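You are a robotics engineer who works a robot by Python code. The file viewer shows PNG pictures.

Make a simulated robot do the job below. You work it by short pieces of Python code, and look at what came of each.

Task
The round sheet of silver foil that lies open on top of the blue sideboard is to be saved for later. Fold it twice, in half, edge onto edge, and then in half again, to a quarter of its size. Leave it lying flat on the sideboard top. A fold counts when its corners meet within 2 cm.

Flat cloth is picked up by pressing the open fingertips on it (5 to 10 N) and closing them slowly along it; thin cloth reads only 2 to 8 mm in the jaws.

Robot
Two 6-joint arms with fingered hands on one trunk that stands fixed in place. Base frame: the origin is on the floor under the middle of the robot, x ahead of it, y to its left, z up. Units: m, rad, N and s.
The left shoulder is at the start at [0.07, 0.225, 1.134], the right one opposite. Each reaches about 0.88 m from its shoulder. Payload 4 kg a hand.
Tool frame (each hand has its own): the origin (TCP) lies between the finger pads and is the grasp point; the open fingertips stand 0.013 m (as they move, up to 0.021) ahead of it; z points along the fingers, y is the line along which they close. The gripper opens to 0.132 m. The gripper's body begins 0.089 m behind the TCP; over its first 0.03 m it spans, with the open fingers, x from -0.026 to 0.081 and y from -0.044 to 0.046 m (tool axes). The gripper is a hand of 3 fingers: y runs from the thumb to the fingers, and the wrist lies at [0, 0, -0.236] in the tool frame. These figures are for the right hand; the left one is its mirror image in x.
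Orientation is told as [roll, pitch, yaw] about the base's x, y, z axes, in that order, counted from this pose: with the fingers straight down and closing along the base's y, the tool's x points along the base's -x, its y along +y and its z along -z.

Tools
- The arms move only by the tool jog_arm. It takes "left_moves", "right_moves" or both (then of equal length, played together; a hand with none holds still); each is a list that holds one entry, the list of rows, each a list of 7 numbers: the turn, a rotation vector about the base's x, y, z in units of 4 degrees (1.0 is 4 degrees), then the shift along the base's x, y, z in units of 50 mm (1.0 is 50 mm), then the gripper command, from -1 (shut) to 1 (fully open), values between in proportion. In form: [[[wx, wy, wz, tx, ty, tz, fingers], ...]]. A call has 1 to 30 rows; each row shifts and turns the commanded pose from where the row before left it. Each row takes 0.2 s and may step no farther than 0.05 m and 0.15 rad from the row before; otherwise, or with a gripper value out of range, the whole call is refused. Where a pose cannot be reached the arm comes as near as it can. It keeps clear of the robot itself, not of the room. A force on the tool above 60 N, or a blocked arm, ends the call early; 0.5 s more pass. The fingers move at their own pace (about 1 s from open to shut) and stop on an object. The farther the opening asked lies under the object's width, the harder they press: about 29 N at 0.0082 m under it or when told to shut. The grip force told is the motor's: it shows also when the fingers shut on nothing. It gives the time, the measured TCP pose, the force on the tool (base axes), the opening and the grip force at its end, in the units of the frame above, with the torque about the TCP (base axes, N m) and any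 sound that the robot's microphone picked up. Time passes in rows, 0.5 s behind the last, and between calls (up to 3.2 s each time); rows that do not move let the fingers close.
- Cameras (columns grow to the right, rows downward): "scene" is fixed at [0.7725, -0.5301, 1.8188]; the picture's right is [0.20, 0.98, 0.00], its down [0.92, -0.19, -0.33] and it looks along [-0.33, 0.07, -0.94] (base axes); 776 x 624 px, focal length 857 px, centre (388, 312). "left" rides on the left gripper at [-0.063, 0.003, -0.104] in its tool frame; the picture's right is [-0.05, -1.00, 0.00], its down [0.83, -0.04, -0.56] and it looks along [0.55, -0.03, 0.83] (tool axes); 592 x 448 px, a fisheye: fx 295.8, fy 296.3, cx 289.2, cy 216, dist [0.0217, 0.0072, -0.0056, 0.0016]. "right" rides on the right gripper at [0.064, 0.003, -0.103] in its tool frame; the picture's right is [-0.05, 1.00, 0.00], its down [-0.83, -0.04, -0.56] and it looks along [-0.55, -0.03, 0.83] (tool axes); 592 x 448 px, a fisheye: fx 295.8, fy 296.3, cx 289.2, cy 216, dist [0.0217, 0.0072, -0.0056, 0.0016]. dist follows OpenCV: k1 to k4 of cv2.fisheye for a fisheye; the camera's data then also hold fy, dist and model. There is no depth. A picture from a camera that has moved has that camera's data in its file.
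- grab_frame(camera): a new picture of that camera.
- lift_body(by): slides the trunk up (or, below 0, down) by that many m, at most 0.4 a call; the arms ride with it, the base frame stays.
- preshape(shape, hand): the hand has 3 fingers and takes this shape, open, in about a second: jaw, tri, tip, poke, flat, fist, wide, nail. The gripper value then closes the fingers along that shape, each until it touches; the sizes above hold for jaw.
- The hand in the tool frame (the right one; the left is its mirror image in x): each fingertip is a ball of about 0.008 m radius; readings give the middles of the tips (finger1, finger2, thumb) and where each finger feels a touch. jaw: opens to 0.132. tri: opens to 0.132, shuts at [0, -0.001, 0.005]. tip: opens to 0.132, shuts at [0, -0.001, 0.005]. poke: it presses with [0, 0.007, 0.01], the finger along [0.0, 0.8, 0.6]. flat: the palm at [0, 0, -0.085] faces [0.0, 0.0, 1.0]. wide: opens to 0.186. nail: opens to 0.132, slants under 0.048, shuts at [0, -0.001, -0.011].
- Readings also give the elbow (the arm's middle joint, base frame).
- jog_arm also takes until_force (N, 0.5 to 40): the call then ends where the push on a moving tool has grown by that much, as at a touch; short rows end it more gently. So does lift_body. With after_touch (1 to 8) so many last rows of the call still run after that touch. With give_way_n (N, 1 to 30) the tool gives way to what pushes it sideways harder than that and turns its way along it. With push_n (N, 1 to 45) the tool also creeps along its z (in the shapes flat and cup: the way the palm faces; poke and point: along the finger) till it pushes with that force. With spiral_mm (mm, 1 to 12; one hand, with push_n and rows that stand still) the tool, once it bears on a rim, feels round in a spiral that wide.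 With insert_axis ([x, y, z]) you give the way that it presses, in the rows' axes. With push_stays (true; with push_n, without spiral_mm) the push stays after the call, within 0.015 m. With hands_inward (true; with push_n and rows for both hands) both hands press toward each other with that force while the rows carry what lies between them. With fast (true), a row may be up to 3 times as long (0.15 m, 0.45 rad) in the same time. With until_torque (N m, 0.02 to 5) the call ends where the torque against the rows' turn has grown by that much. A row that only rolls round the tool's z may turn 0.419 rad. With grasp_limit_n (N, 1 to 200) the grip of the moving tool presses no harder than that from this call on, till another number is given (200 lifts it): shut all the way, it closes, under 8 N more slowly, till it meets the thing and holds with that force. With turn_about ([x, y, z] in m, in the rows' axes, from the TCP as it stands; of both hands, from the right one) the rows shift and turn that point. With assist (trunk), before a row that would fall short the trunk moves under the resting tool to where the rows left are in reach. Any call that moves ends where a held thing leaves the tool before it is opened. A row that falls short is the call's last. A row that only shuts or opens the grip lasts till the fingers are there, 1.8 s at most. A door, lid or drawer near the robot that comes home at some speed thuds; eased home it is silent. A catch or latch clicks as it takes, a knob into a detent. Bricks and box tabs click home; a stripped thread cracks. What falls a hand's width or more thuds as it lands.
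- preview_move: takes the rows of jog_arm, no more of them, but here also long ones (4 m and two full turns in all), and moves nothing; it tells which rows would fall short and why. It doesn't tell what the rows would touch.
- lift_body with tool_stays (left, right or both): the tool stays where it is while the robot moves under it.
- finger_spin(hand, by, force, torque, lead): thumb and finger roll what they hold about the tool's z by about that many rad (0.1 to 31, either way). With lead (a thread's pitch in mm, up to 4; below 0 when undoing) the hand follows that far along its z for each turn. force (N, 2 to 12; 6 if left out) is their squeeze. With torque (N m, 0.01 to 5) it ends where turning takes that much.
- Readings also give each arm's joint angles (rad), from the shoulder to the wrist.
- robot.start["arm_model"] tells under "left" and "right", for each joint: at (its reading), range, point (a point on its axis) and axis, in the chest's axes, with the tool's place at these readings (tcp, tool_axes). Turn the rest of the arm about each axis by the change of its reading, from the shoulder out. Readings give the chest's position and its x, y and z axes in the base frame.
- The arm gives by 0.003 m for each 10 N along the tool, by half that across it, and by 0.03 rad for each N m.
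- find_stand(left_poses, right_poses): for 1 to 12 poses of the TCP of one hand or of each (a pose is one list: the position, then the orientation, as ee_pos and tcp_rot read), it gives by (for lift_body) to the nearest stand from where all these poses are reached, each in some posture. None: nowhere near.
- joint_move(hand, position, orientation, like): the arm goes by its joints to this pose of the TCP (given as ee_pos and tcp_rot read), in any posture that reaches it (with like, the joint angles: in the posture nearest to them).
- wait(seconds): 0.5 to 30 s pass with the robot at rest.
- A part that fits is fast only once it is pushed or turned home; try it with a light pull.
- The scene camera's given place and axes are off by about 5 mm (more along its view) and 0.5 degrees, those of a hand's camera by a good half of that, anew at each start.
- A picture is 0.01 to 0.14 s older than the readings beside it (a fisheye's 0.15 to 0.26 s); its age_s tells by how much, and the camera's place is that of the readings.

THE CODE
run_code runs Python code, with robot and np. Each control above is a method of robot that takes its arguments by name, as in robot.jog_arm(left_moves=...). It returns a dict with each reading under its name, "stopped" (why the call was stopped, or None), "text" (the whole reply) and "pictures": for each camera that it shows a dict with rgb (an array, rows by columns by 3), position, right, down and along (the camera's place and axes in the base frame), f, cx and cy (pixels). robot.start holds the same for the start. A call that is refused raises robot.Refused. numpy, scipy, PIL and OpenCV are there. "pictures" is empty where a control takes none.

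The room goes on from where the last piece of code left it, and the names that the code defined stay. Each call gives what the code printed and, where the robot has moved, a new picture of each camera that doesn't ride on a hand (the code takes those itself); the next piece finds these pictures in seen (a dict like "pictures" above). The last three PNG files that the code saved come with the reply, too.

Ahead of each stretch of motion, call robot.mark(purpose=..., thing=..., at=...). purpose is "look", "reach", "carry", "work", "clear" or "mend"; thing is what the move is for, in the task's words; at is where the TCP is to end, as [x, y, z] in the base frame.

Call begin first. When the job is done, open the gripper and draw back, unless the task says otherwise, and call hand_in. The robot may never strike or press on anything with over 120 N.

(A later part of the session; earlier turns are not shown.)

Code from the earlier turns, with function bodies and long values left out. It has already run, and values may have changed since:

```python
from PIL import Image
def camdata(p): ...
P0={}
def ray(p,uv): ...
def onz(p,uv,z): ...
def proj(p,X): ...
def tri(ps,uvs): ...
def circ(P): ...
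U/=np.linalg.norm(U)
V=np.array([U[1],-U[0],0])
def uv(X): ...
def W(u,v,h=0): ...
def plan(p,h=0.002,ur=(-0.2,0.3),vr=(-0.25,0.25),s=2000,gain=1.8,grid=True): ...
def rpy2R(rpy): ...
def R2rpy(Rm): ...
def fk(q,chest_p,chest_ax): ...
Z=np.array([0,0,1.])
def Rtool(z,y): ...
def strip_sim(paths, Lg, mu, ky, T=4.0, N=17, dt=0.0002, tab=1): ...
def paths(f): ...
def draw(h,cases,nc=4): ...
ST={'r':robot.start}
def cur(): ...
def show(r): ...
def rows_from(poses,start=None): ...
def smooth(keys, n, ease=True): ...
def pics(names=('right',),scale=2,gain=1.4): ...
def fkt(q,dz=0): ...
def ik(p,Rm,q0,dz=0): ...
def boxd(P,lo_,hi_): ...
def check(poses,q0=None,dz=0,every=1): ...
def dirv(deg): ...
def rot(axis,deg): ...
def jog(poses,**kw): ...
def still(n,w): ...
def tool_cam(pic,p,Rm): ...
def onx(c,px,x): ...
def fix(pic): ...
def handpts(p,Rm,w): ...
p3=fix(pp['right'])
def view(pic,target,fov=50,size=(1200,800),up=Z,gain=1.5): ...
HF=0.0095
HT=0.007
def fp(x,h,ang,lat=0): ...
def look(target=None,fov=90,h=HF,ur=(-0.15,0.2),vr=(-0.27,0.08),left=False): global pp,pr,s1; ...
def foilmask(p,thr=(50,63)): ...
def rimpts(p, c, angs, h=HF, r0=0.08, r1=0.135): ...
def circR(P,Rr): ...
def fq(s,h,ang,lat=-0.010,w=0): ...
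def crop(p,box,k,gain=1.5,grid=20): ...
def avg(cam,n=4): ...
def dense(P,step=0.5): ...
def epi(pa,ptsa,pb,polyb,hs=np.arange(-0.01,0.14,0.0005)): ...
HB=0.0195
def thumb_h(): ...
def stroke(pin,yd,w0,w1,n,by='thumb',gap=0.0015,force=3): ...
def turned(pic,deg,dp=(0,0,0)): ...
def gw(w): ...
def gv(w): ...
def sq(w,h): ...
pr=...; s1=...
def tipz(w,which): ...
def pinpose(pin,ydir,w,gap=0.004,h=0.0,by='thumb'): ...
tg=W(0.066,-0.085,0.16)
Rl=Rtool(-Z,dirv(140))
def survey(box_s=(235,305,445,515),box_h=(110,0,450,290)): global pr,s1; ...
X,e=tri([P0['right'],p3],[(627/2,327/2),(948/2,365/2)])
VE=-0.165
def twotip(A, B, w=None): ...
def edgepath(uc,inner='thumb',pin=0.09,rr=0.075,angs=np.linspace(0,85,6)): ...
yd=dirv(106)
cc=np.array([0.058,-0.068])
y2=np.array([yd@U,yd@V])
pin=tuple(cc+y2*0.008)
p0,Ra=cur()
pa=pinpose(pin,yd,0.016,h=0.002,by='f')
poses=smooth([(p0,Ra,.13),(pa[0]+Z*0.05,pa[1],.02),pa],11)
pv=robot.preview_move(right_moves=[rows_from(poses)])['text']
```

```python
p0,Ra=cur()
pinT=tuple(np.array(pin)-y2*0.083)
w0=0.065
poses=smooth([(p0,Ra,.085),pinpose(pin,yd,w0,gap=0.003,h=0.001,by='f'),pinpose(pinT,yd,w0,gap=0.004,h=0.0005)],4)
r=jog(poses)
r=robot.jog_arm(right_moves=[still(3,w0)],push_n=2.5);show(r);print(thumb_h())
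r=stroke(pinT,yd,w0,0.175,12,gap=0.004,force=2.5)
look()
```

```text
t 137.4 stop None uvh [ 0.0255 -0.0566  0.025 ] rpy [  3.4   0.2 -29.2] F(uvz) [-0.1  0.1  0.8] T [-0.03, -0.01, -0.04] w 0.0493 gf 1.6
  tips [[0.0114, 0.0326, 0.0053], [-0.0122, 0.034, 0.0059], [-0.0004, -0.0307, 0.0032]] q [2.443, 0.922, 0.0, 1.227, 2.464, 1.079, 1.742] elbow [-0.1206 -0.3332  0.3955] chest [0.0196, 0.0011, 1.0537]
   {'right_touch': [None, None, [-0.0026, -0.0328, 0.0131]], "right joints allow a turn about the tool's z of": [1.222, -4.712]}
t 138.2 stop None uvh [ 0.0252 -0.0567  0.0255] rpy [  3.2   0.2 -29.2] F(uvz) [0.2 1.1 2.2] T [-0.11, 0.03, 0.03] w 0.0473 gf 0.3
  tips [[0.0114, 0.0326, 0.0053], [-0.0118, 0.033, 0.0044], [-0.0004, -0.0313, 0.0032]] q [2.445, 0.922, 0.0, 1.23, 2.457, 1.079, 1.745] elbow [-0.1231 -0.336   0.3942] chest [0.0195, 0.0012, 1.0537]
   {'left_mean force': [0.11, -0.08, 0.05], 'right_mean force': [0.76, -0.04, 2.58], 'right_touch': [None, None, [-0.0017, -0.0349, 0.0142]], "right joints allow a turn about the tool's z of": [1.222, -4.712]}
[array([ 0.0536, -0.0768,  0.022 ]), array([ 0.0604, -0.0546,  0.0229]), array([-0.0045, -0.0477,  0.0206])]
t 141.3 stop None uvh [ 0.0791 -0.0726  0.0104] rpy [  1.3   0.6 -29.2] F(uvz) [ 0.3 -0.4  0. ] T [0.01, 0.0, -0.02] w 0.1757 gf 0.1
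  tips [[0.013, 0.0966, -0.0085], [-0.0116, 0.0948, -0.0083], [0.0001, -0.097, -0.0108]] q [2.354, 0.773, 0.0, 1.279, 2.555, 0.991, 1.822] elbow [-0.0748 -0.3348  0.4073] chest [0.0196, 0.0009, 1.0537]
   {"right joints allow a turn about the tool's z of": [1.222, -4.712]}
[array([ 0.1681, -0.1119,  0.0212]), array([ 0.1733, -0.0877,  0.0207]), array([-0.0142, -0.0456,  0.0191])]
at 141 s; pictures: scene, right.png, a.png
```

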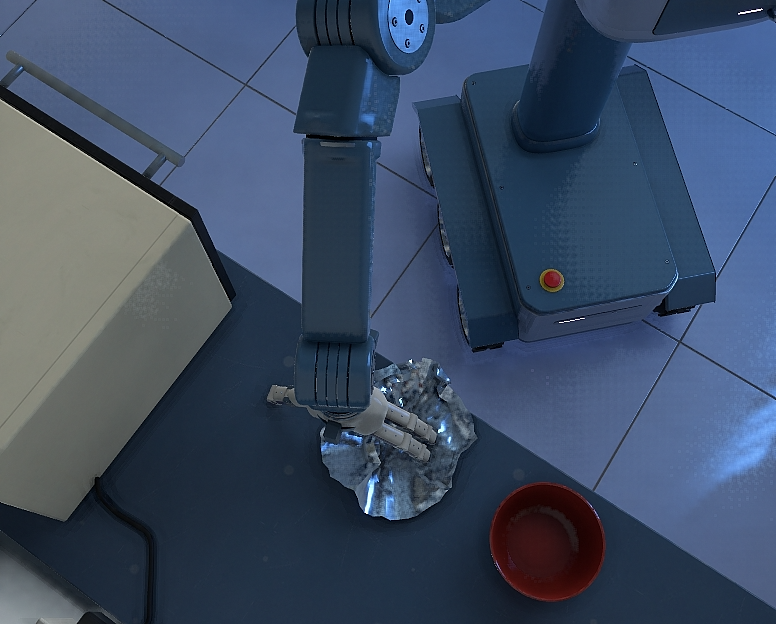

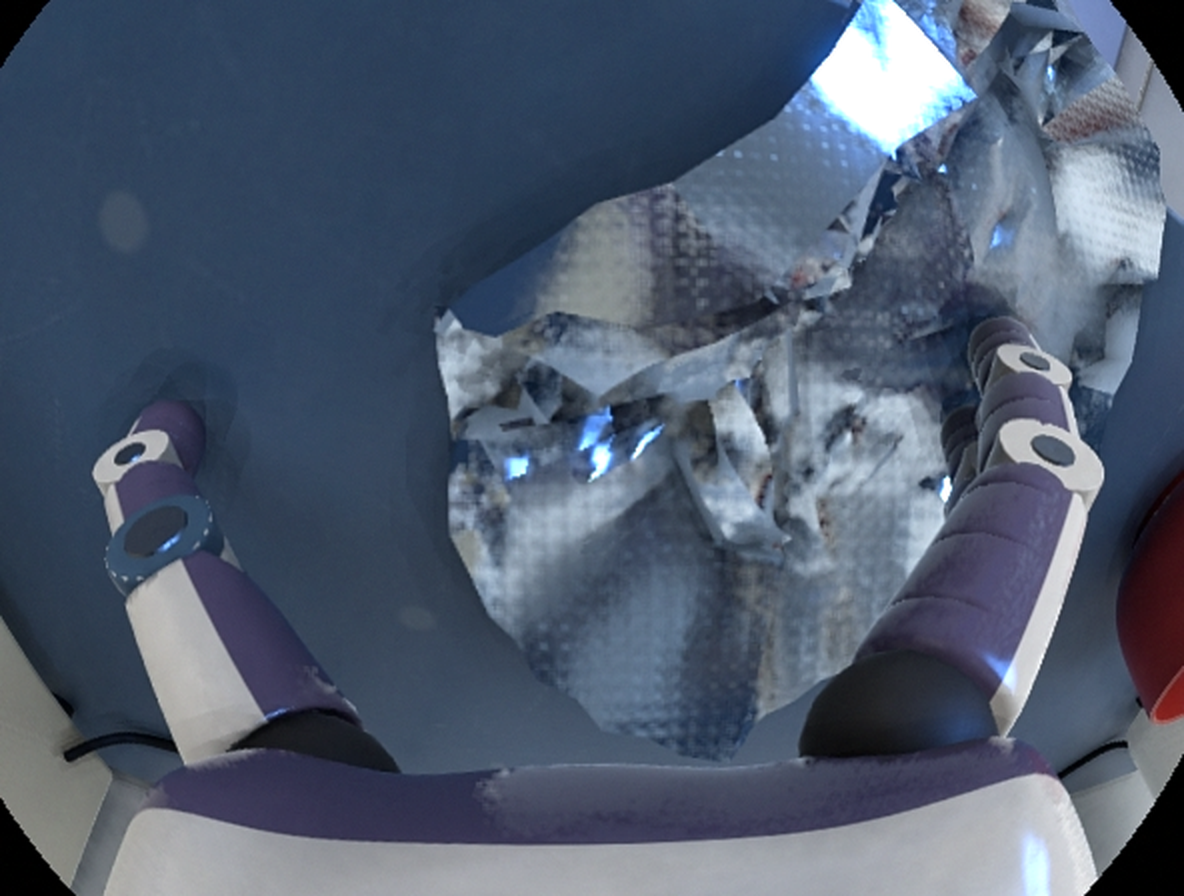

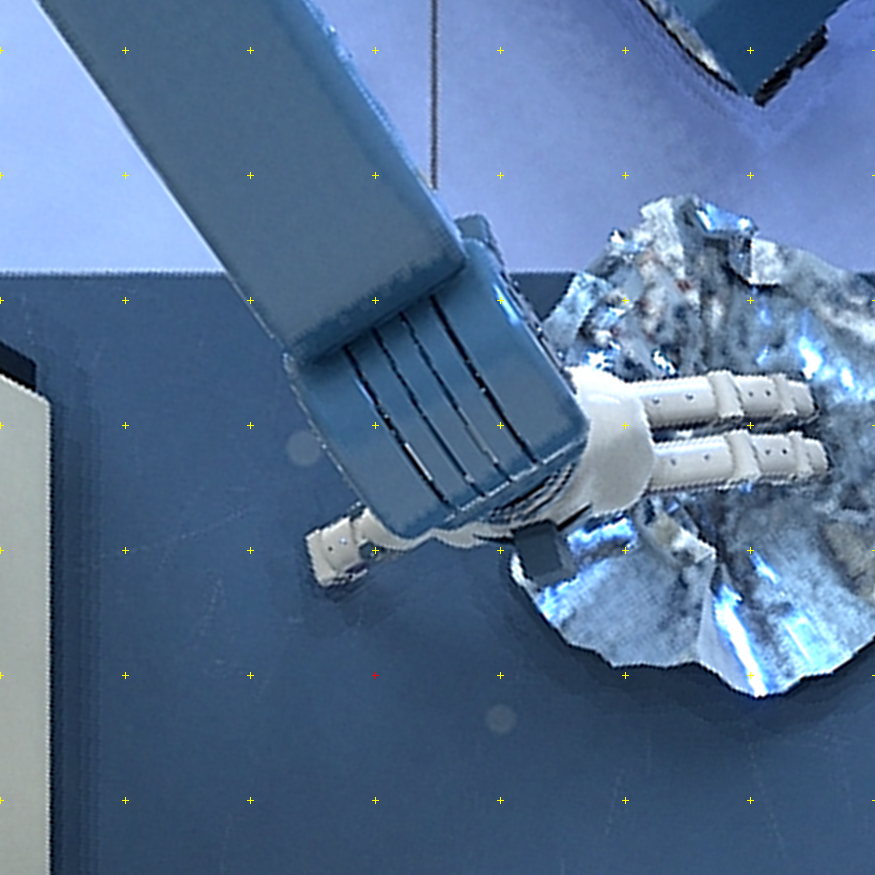

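```python
p0,Ra=cur()
tg=W(0.135,-0.10,0.17)
Rl=Rtool(-Z,dirv(125))
poses=smooth([(p0,Ra,.175),(p0+Z*0.06,Ra,.175),(tg,Rl,.17)],9)
pv=robot.preview_move(right_moves=[rows_from(poses)])['text'];print(pv)
def survey(box_s=(235,305,445,515),box_h=(110,0,450,290),ur=(-0.04,0.3),vr=(-0.24,0.1)):
    global s1,pr
    s1=avg('scene',2);pr=fix(avg('right',2))
    Image.fromarray(crop(s1,box_s,5)).save('a.png')
    Image.fromarray(crop(pr,box_h,4,1.3)).save('b.png')
    Image.fromarray(np.hstack([plan(s1,h=HF,ur=ur,vr=vr,s=2300,gain=1.6),plan(pr,h=HF,ur=ur,vr=vr,s=2300,gain=1.2)])).save('c.png')
if pv.startswith('every row'):
    r=jog(poses+[poses[-1]],grasp_limit_n=200);survey(box_s=(295,330,505,540))
```

```text
every row is in reach
right fingertips at the last pose, as now bent (base frame): [[0.572, -0.373, 0.97], [0.595, -0.378, 0.969], [0.548, -0.565, 0.971]]
t 143.7 stop None uvh [ 0.1348 -0.099   0.1707] rpy [  0.5  -0.4 -10.3] F(uvz) [ 0.3 -0.9 -0.1] T [0.01, 0.03, -0.02] w 0.1668 gf 0.0
  tips [[0.0117, 0.0922, -0.0075], [-0.012, 0.0927, -0.0067], [-0.0002, -0.0942, -0.0091]] q [2.595, 0.578, 0.0, 1.257, 2.648, 1.267, 1.573] elbow [-0.0503 -0.3801  0.4797] chest [0.0197, 0.0007, 1.0537]
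   {"right joints allow a turn about the tool's z of": [1.396, -4.538]}
at 144 s; pictures: scene, a.png, b.png, c.png
```

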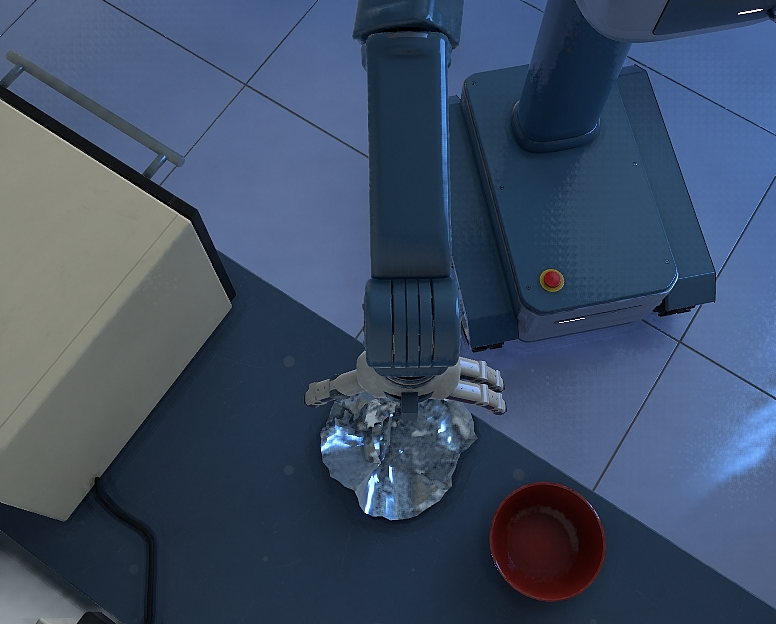

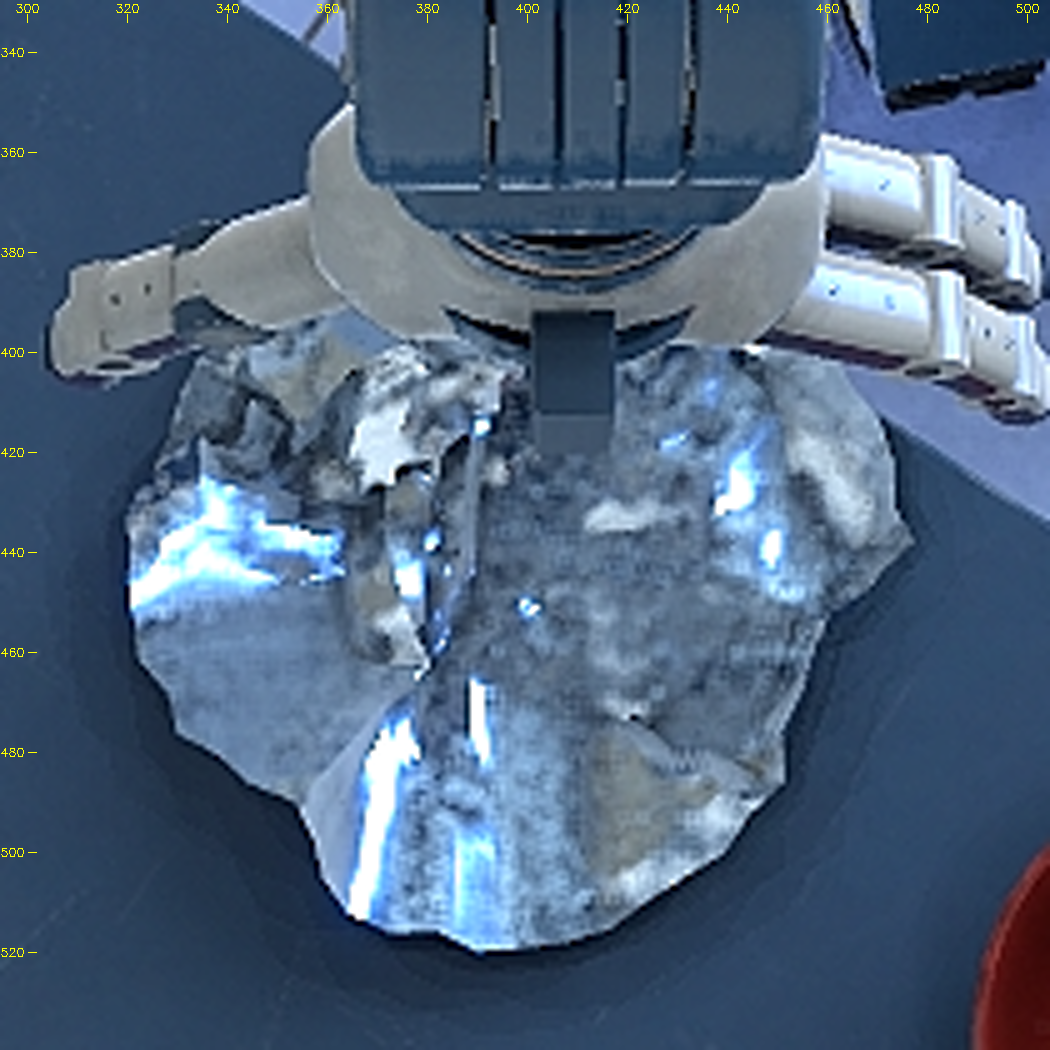

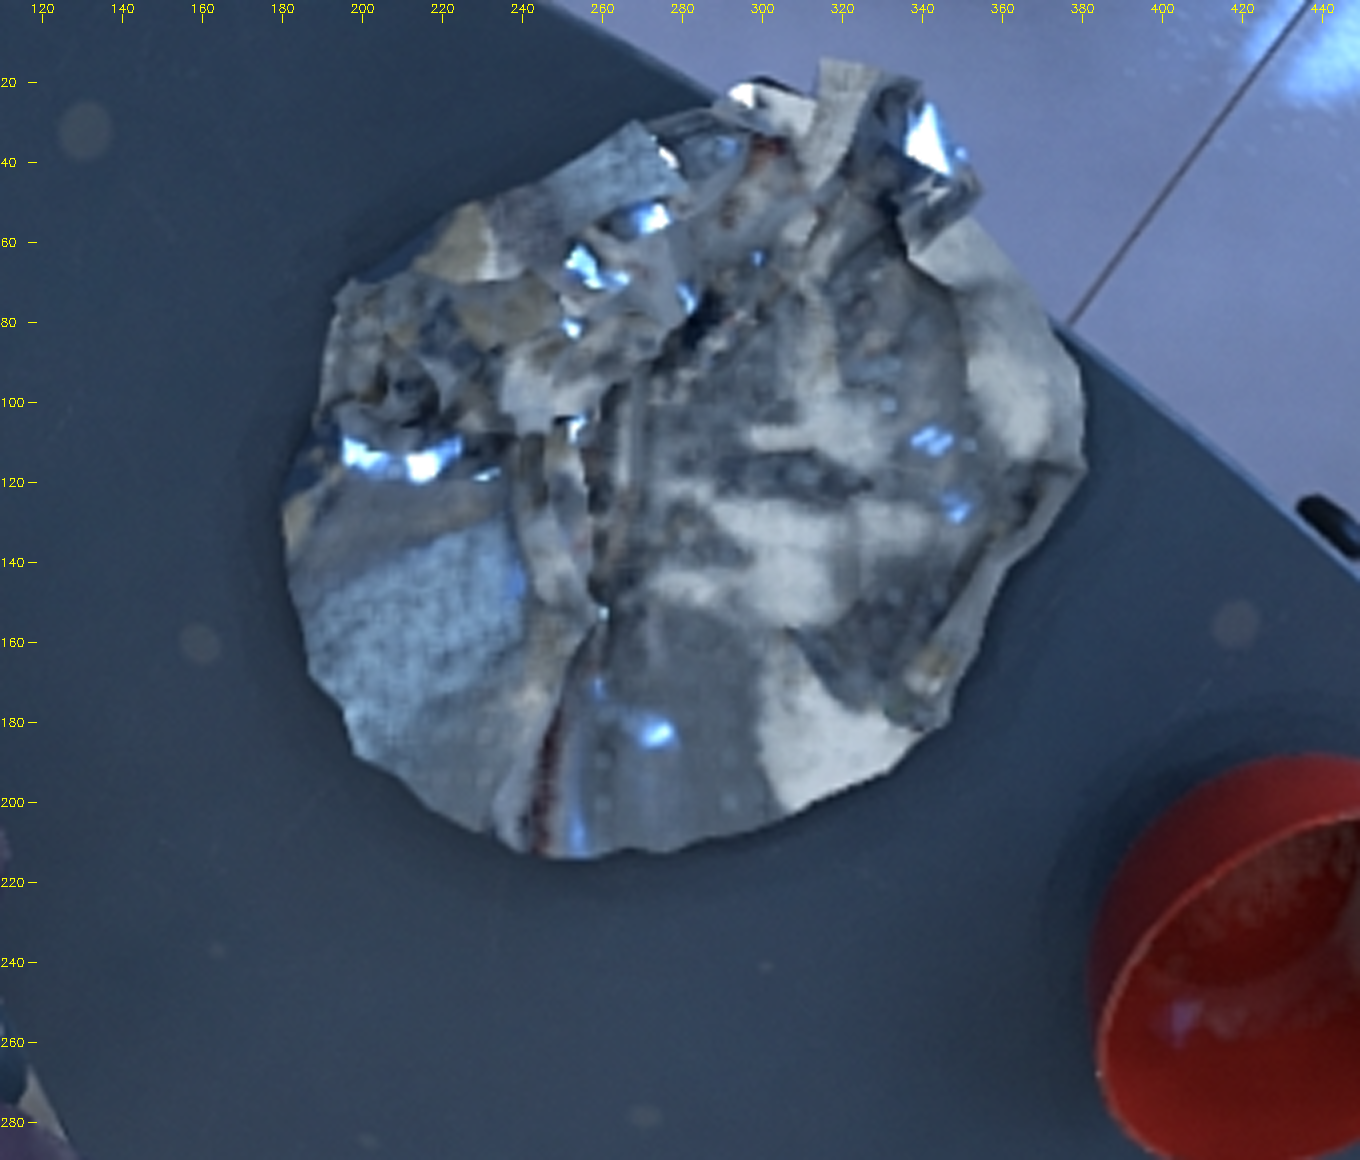

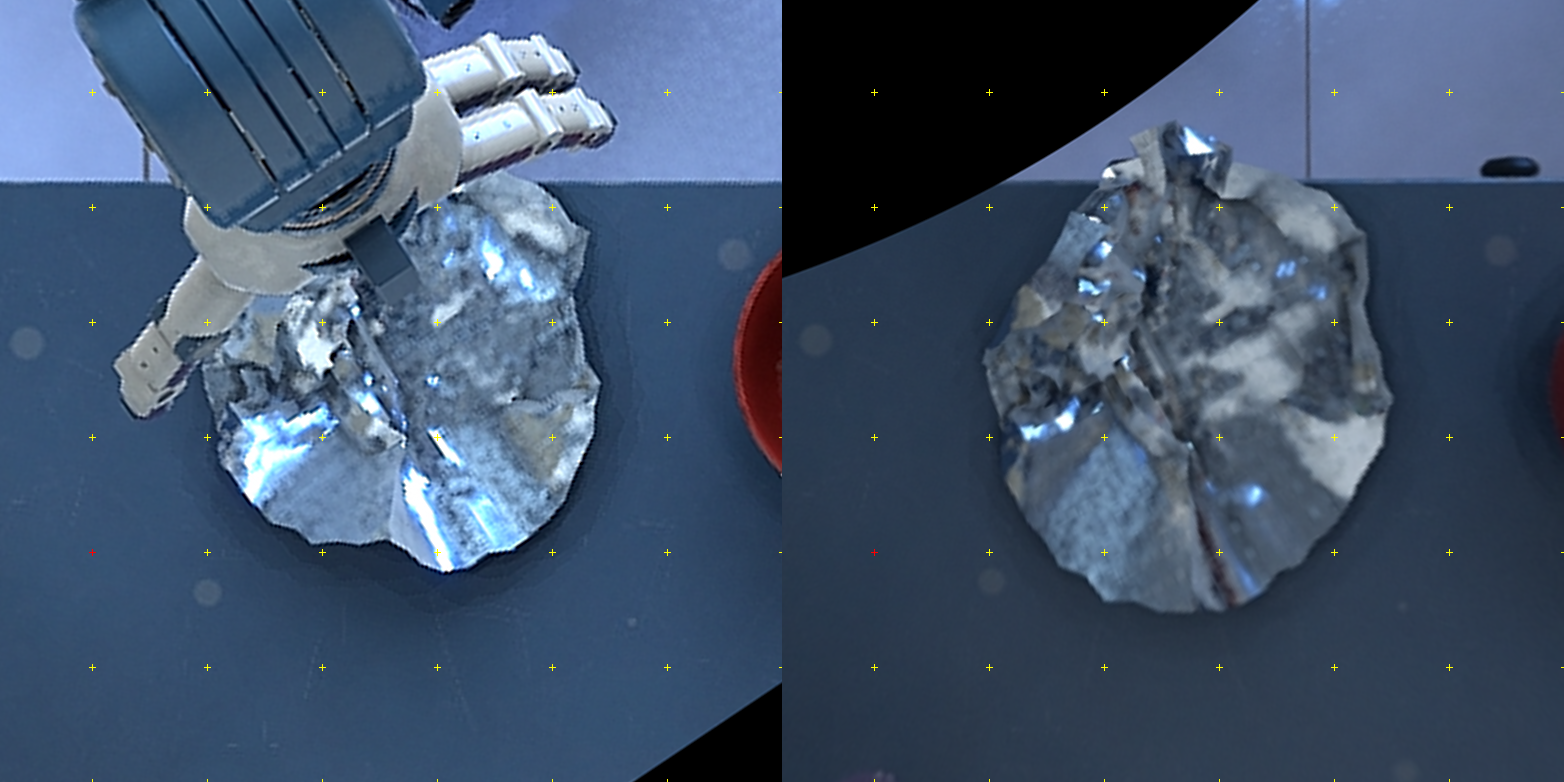

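```python
hb=[[(315,14),(326,15),(339,20),(347,31),(355,47),(351,54),(359,63),(371,78),(379,91),(381,117),(368,136),(361,143),(356,159),(348,171),(346,180),(338,186),(332,193),(320,197),(307,203),(296,208),(283,210),(276,212),(264,211),(256,214),(245,213),(232,208),(219,202),(209,194),(198,189),(195,177),(187,168),(185,154),(181,142),(180,128),(184,113),(189,104),(190,90),(193,74),(199,69),(227,50),(243,45),(268,29),(287,26),(300,18),(313,25),(315,14)]]
epi(s1,[(333,399),(328,415),(320,432),(320,451),(326,466),(329,476),(345,486),(354,490),(358,502),(365,514),(381,516),(391,520),(416,516),(441,500),(451,487),(453,472),(460,453),(477,438),(472,415),(462,400)],pr,hb,hs=np.arange(-0.0,0.08,0.0005))
for a,b in [((329,476),(198,189)),((354,490),(232,208)),((365,514),(245,213)),((391,520),(276,212)),((441,500),(332,193)),((451,487),(346,180)),((477,438),(381,117)),((379,463),(260,152)),((333,399),(194,73)),((320,451),(180,135))]:
    X,e=tri([s1,pr],[a,b]);print(a,uv(X)[0],e)
```

```text
(333, 399) []
(328, 415) [[0.0495, -0.0638, 0.0005], [0.0497, -0.0637, 0.0015]]
(320, 432) [[0.0536, -0.0413, 0.0005], [0.0537, -0.0412, 0.0015], [0.0539, -0.041, 0.0025], [0.0541, -0.0409, 0.0035], [0.0543, -0.0408, 0.0045], [0.0545, -0.0407, 0.0055]]
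(320, 451) [[0.0711, -0.0197, 0.0255]]
(326, 466) [[0.0889, -0.0081, 0.0375]]
(329, 476) [[0.0989, -0.0003, 0.041]]
(345, 486) [[0.1213, -0.0006, 0.0475]]
(354, 490) [[0.1327, -0.0023, 0.0505]]
(358, 502) [[0.1427, 0.0051, 0.038]]
(365, 514) [[0.1559, 0.0108, 0.026]]
(381, 516) [[0.172, 0.002, 0.0205]]
(391, 520) [[0.1838, -0.0011, 0.016]]
(416, 516) [[0.2052, -0.0215, 0.0105]]
(441, 500) [[0.2196, -0.0524, 0.0155]]
(451, 487) [[0.2212, -0.0718, 0.0135], [0.2212, -0.0717, 0.0145]]
(453, 472) [[0.214, -0.0863, 0.023]]
(460, 453) [[0.2089, -0.1101, 0.0205]]
(477, 438) []
(472, 415) []
(462, 400) []
(329, 476) [ 0.0999 -0.0002  0.0442] [array([0.4, 0.2]), array([-0.6, -0.2])]
(354, 490) [ 0.1342 -0.0027  0.0515] [array([1.2, 0.3]), array([-1.6, -0.2])]
(365, 514) [0.1546 0.0113 0.0262] [array([-1.2, -0.3]), array([1.3, 0.2])]
(391, 520) [ 0.1832 -0.0006  0.0168] [array([-0.8, -0.1]), array([0.8, 0. ])]
(441, 500) [ 0.2187 -0.0511  0.0188] [array([-1.1,  0.1]), array([ 1.2, -0.1])]
(451, 487) [ 0.2208 -0.0704  0.0198] [array([-0.6,  0.1]), array([ 0.6, -0.1])]
(477, 438) [ 0.2154 -0.139   0.0056] [array([-0.7,  0.3]), array([ 0.8, -0.3])]
(379, 463) [ 0.1357 -0.0483  0.0136] [array([0.3, 0. ]), array([-0.4, -0. ])]
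(333, 399) [ 0.0452 -0.0828  0.0052] [array([0.7, 0.6]), array([-1.1, -0.6])]
(320, 451) [ 0.0637 -0.0219  0.0054] [array([-2.8, -1.9]), array([3.7, 1.5])]
at 144 s; pictures: none, as the robot has not moved
```

```python
def level(c,hd,w,h=0.0):
    y=dirv(hd);o=w/2+0.009
    return twotip(W(c[0],c[1],HB+h)-y*o,W(c[0],c[1],HB+h)+y*o)
def loads(r):
    p,Rm=cur();F=np.array(r.get('right_mean force',r['right_wrist_force']));T=Rm.T@np.array(r['right_torque']);o=r['right_width']/2+0.009
    Fz=r['right_wrist_force'][2];d=-T[0]/o   # fingers minus thumb
    return Fz,(Fz+d)/2,(Fz-d)/2,T[0]
def goto(keys,n,**kw):
    p0,Ra=cur();poses=smooth([(p0,Ra,ST.get('w',ST['r']['right_width']))]+keys,n)
    pv=robot.preview_move(right_moves=[rows_from(poses)])['text']
    if not pv.startswith('every row'): raise RuntimeError(pv)
    r=jog(poses,**kw);ST['w']=keys[-1][2];return r
def press(w,force,n=4):
    r=robot.jog_arm(right_moves=[still(n,w)],push_n=force);show(r);print('  balls',thumb_h(),'load total/fingers/thumb',np.round(loads(r),2));return r
def relrows(P): return rows_from(P[1:],start=P[0][:2])
ST['w']=0.17
c=(0.130,-0.090);hd=97;w0=0.118
robot.mark(purpose='mend',thing='silver foil, smooth it flat',at=list(level(c,hd,w0)[0]))
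goto([level(c,hd,w0,0.06),level(c,hd,w0,0.001)],10)
press(w0,6)
look(ur=(-0.05,0.3))
```

```text
t 146.2 stop None uvh [ 0.1312 -0.0921  0.0228] rpy [  0.2   0.  -38.5] F(uvz) [ 0.9  0.6 -0.3] T [0.01, 0.0, -0.02] w 0.1157 gf 0.1
  tips [[0.0119, 0.0671, 0.0046], [-0.0133, 0.067, 0.0056], [0.0, -0.0678, 0.0035]] q [2.349, 0.634, 0.0, 1.328, 2.627, 0.962, 2.066] elbow [-0.0351 -0.3415  0.4246] chest [0.0197, 0.0009, 1.0537]
   {"right joints allow a turn about the tool's z of": [0.873, -4.887]}
t 147.3 stop None uvh [ 0.1308 -0.0923  0.0235] rpy [  0.1  -0.2 -38.4] F(uvz) [-0.3  0.6  6.3] T [-0.11, 0.1, 0.05] w 0.1184 gf 0.0
  tips [[0.0119, 0.0671, 0.0046], [-0.0133, 0.067, 0.0056], [0.0005, -0.0693, 0.0034]] q [2.346, 0.632, 0.0, 1.328, 2.627, 0.956, 2.066] elbow [-0.0336 -0.3416  0.428 ] chest [0.0188, 0.0006, 1.0533]
   {'left_mean force': [0.05, -0.24, -0.03], 'right_mean force': [0.43, -0.33, 4.57], 'right_touch': [None, None, [0.0002, -0.0687, 0.0137]], "right joints allow a turn about the tool's z of": [0.873, -4.887]}
  balls [array([ 0.196 , -0.1122,  0.019 ]), array([ 0.199 , -0.0872,  0.0181]), array([ 0.062 , -0.0844,  0.02  ])] load total/fingers/thumb [6.3  2.06 4.24 0.15]
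at 147 s; pictures: scene, right.png, a.png
```

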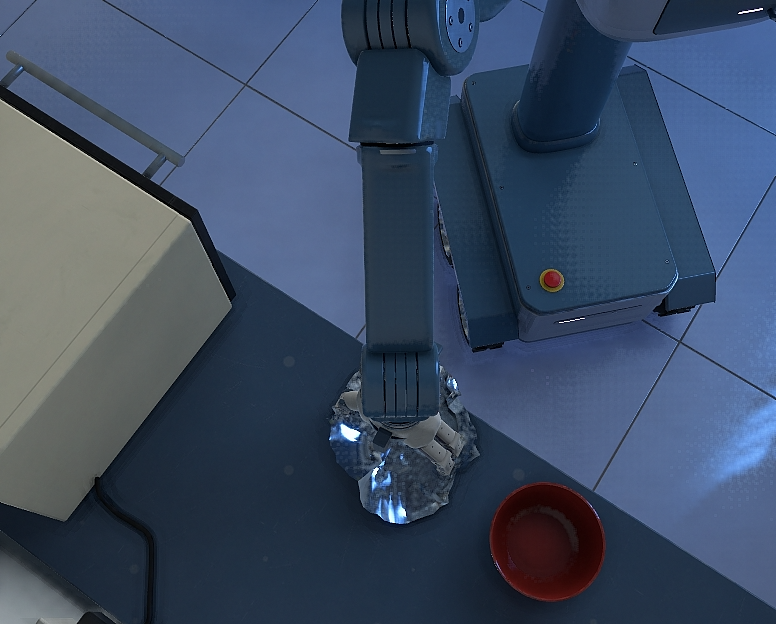

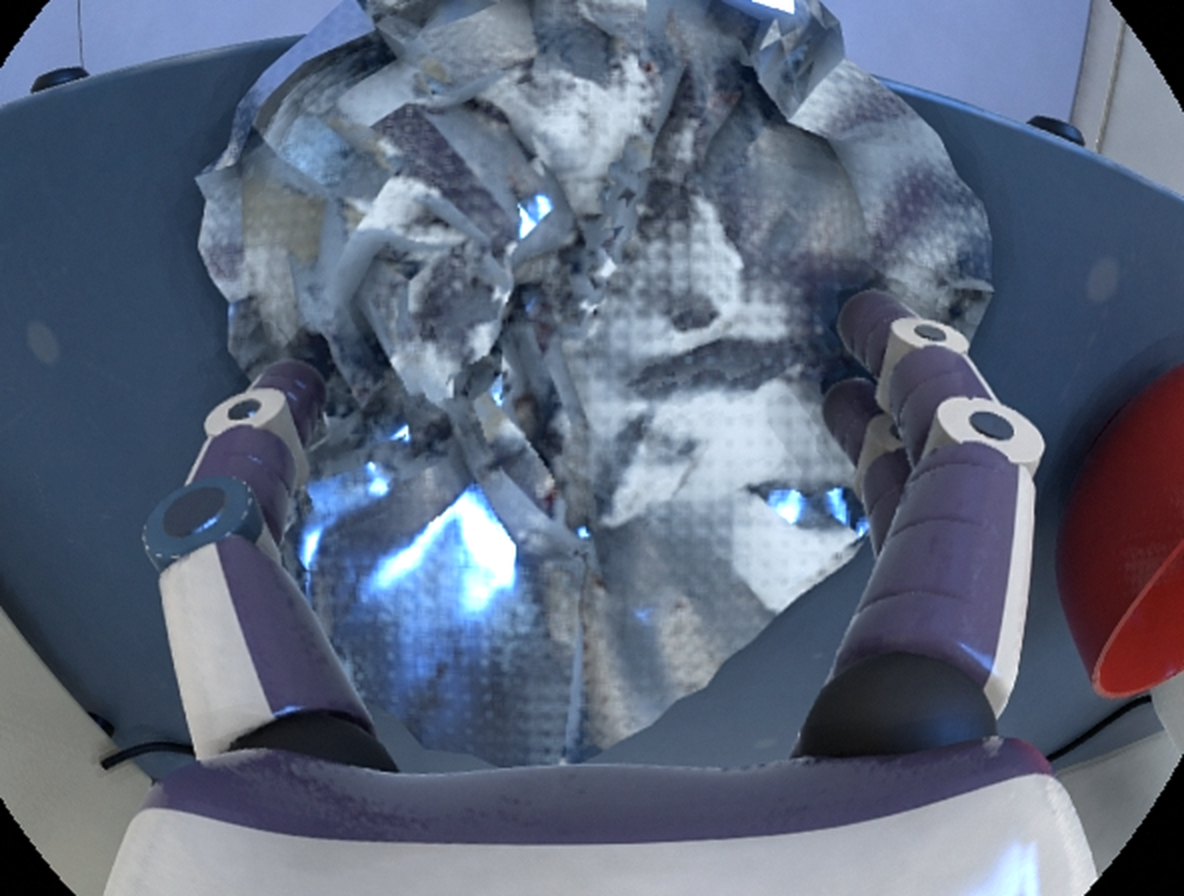

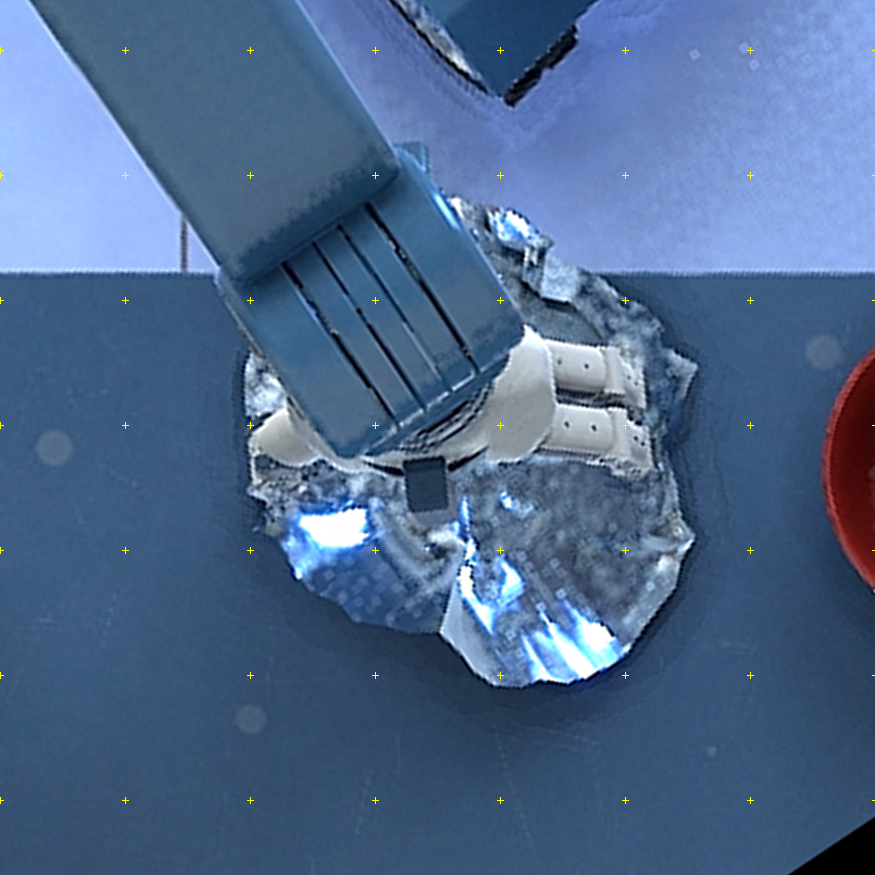

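```python
def pull(c,hd,w0,w1,n,force=6):
    P=[level(c,hd,w) for w in np.linspace(w0,w1,n+1)]
    r=robot.jog_arm(right_moves=[relrows(P)+still(1,w1)],push_n=force);show(r);ST['w']=w1
    print('  balls',thumb_h(),'load total/fingers/thumb',np.round(loads(r),2));return r
pull(c,hd,w0,0.156,8)
look(ur=(-0.05,0.3))
```

```text
t 150.0 stop None uvh [ 0.1306 -0.0928  0.0186] rpy [  0.2  -0.5 -38.5] F(uvz) [ 0.5  0.9 10.7] T [-0.06, 0.03, 0.02] w 0.1551 gf 6.2
  tips [[0.0115, 0.0789, 0.001], [-0.0115, 0.0782, 0.0022], [0.0003, -0.0807, -0.0002]] q [2.334, 0.634, 0.0, 1.326, 2.628, 0.944, 2.065] elbow [-0.0328 -0.3417  0.4233] chest [0.0193, 0.0016, 1.0541]
   {'right_touch': [None, [-0.0112, 0.0775, 0.0086], [0.0, -0.08, 0.0088]], "right joints allow a turn about the tool's z of": [0.873, -4.887]}
  balls [array([ 0.2076, -0.1136,  0.0178]), array([ 0.2097, -0.0907,  0.0168]), array([ 0.0505, -0.0834,  0.0185])] load total/fingers/thumb [10.7   4.97  5.73  0.07]
at 151 s; pictures: scene, right.png, a.png
```

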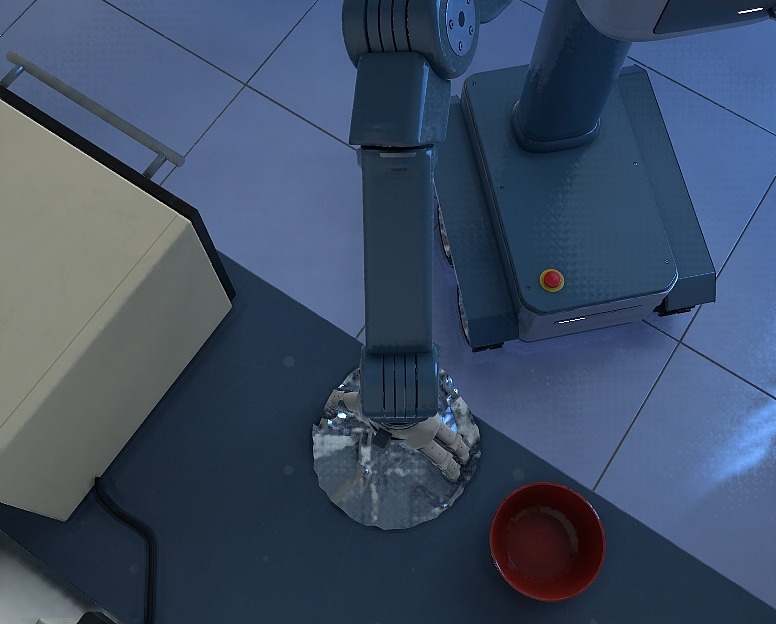

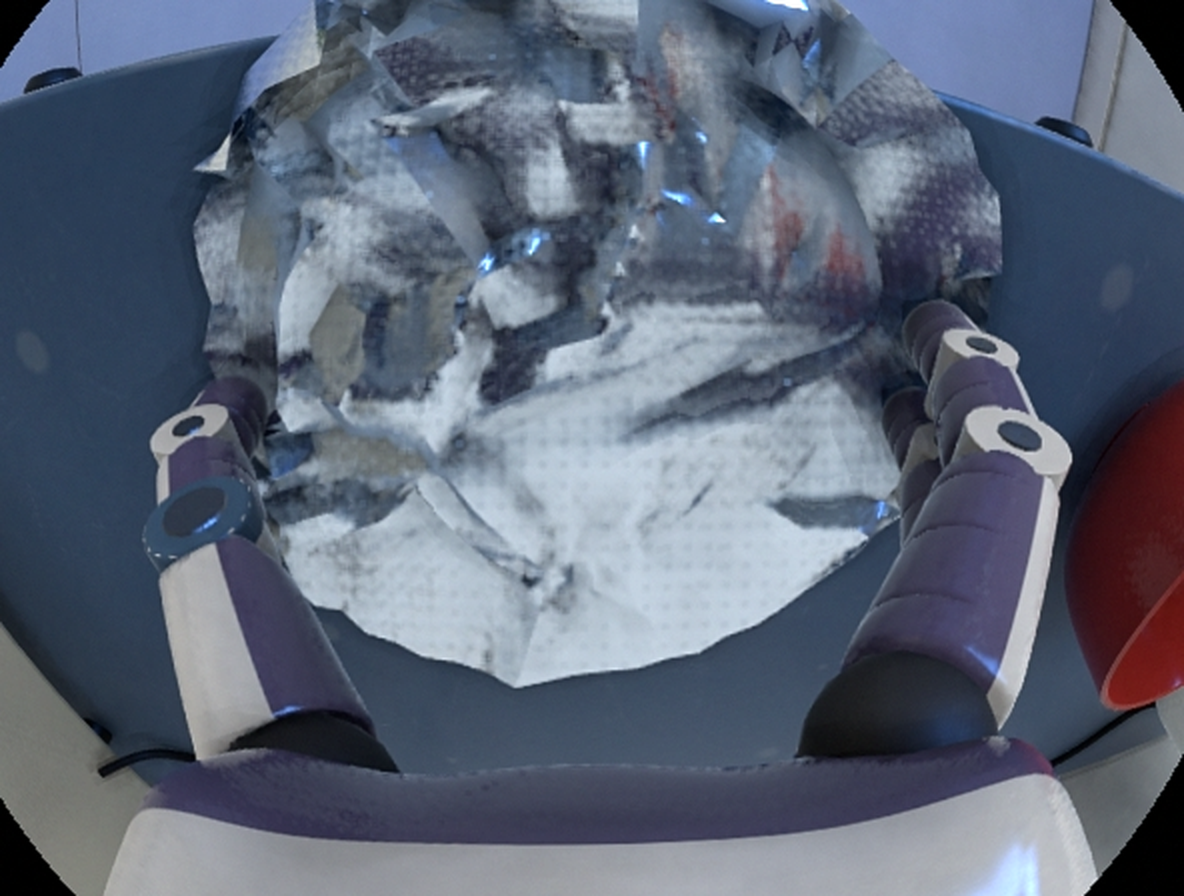

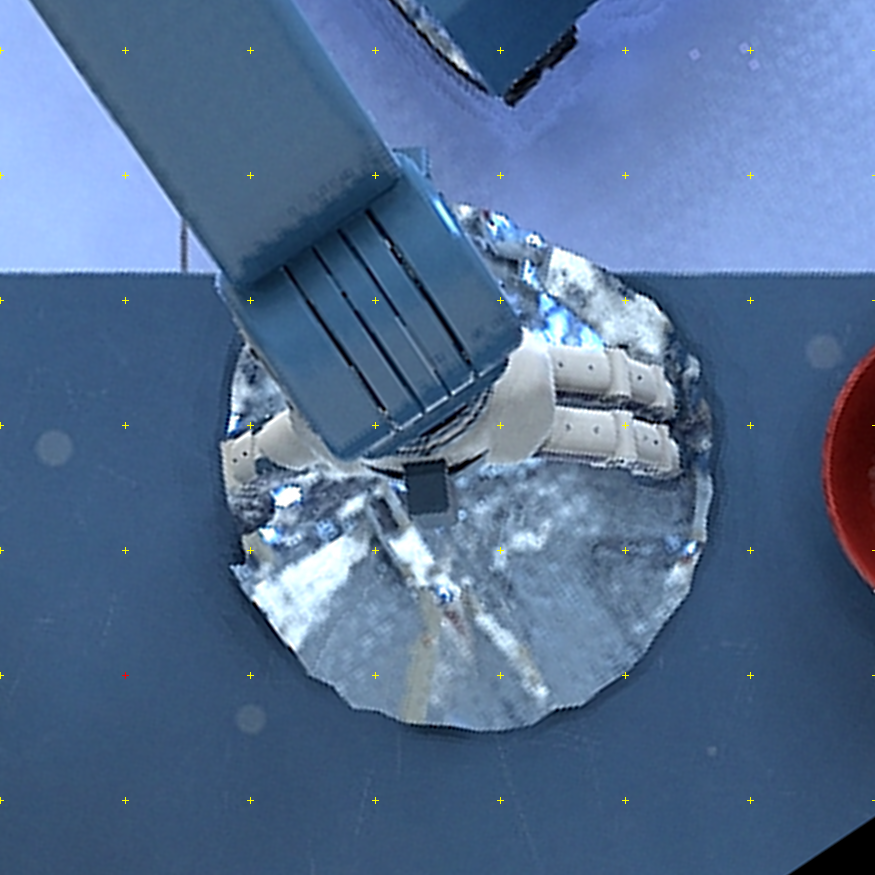

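```python
c2=(0.115,-0.062)
robot.mark(purpose='carry',thing='silver foil',at=list(level(c2,180,0.156)[0]))
P=[level(c,hd,0.156)]+smooth([level(c,hd,0.156),level(c2,180,0.156)],15)
pv=robot.preview_move(right_moves=[relrows(P)])['text'];print(pv)
if pv.startswith('every row'):
    r=robot.jog_arm(right_moves=[relrows(P)],push_n=5);show(r);print(thumb_h())
    p0,Ra=cur();ST['w']=0.156
    robot.mark(purpose='look',thing='silver foil',at=list(W(0.13,-0.085,0.13)))
    goto([(p0+Z*0.04,Ra,0.15),(W(0.13,-0.085,0.13),Ra,0.13)],7)
    survey(box_s=(275,345,485,555),box_h=(110,0,470,290))
```

```text
every row is in reach
right fingertips at the last pose, as now bent (base frame): [[0.513, -0.459, 0.803], [0.53, -0.443, 0.802], [0.636, -0.568, 0.803]]
t 154.1 stop None uvh [ 0.1162 -0.0642  0.0184] rpy [ 0.6 -0.2 44.4] F(uvz) [-0.3 -1.   4.9] T [-0.1, -0.09, -0.11] w 0.1475 gf 0.7
  tips [[0.0118, 0.0795, 0.0014], [-0.0121, 0.0805, 0.0021], [0.0003, -0.0835, -0.0008]] q [2.258, 0.646, 0.0, 1.168, 2.698, 1.025, 0.51] elbow [-0.0285 -0.3326  0.4028] chest [0.0196, -0.0003, 1.0536]
   {'right_touch': [None, None, [0.0, -0.0838, 0.0072]], "right joints allow a turn about the tool's z of": [2.443, -3.491]}
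[array([ 0.1047, -0.1438,  0.0178]), array([ 0.1286, -0.1447,  0.0172]), array([0.1156, 0.0193, 0.0183])]
t 156.0 stop None uvh [ 0.129  -0.0866  0.1295] rpy [ 1.  -0.2 44.5] F(uvz) [ 0.2 -0.2  0.2] T [0.01, 0.0, -0.01] w 0.1306 gf 0.0
  tips [[0.0127, 0.0709, 0.0061], [-0.0122, 0.0716, 0.0064], [-0.0003, -0.0729, 0.0052]] q [2.496, 0.602, 0.0, 1.215, 2.656, 1.222, 0.578] elbow [-0.0455 -0.363   0.4571] chest [0.0196, -0.0008, 1.0536]
   {"right joints allow a turn about the tool's z of": [2.443, -3.491]}
at 156 s; pictures: scene, a.png, b.png, c.png
```

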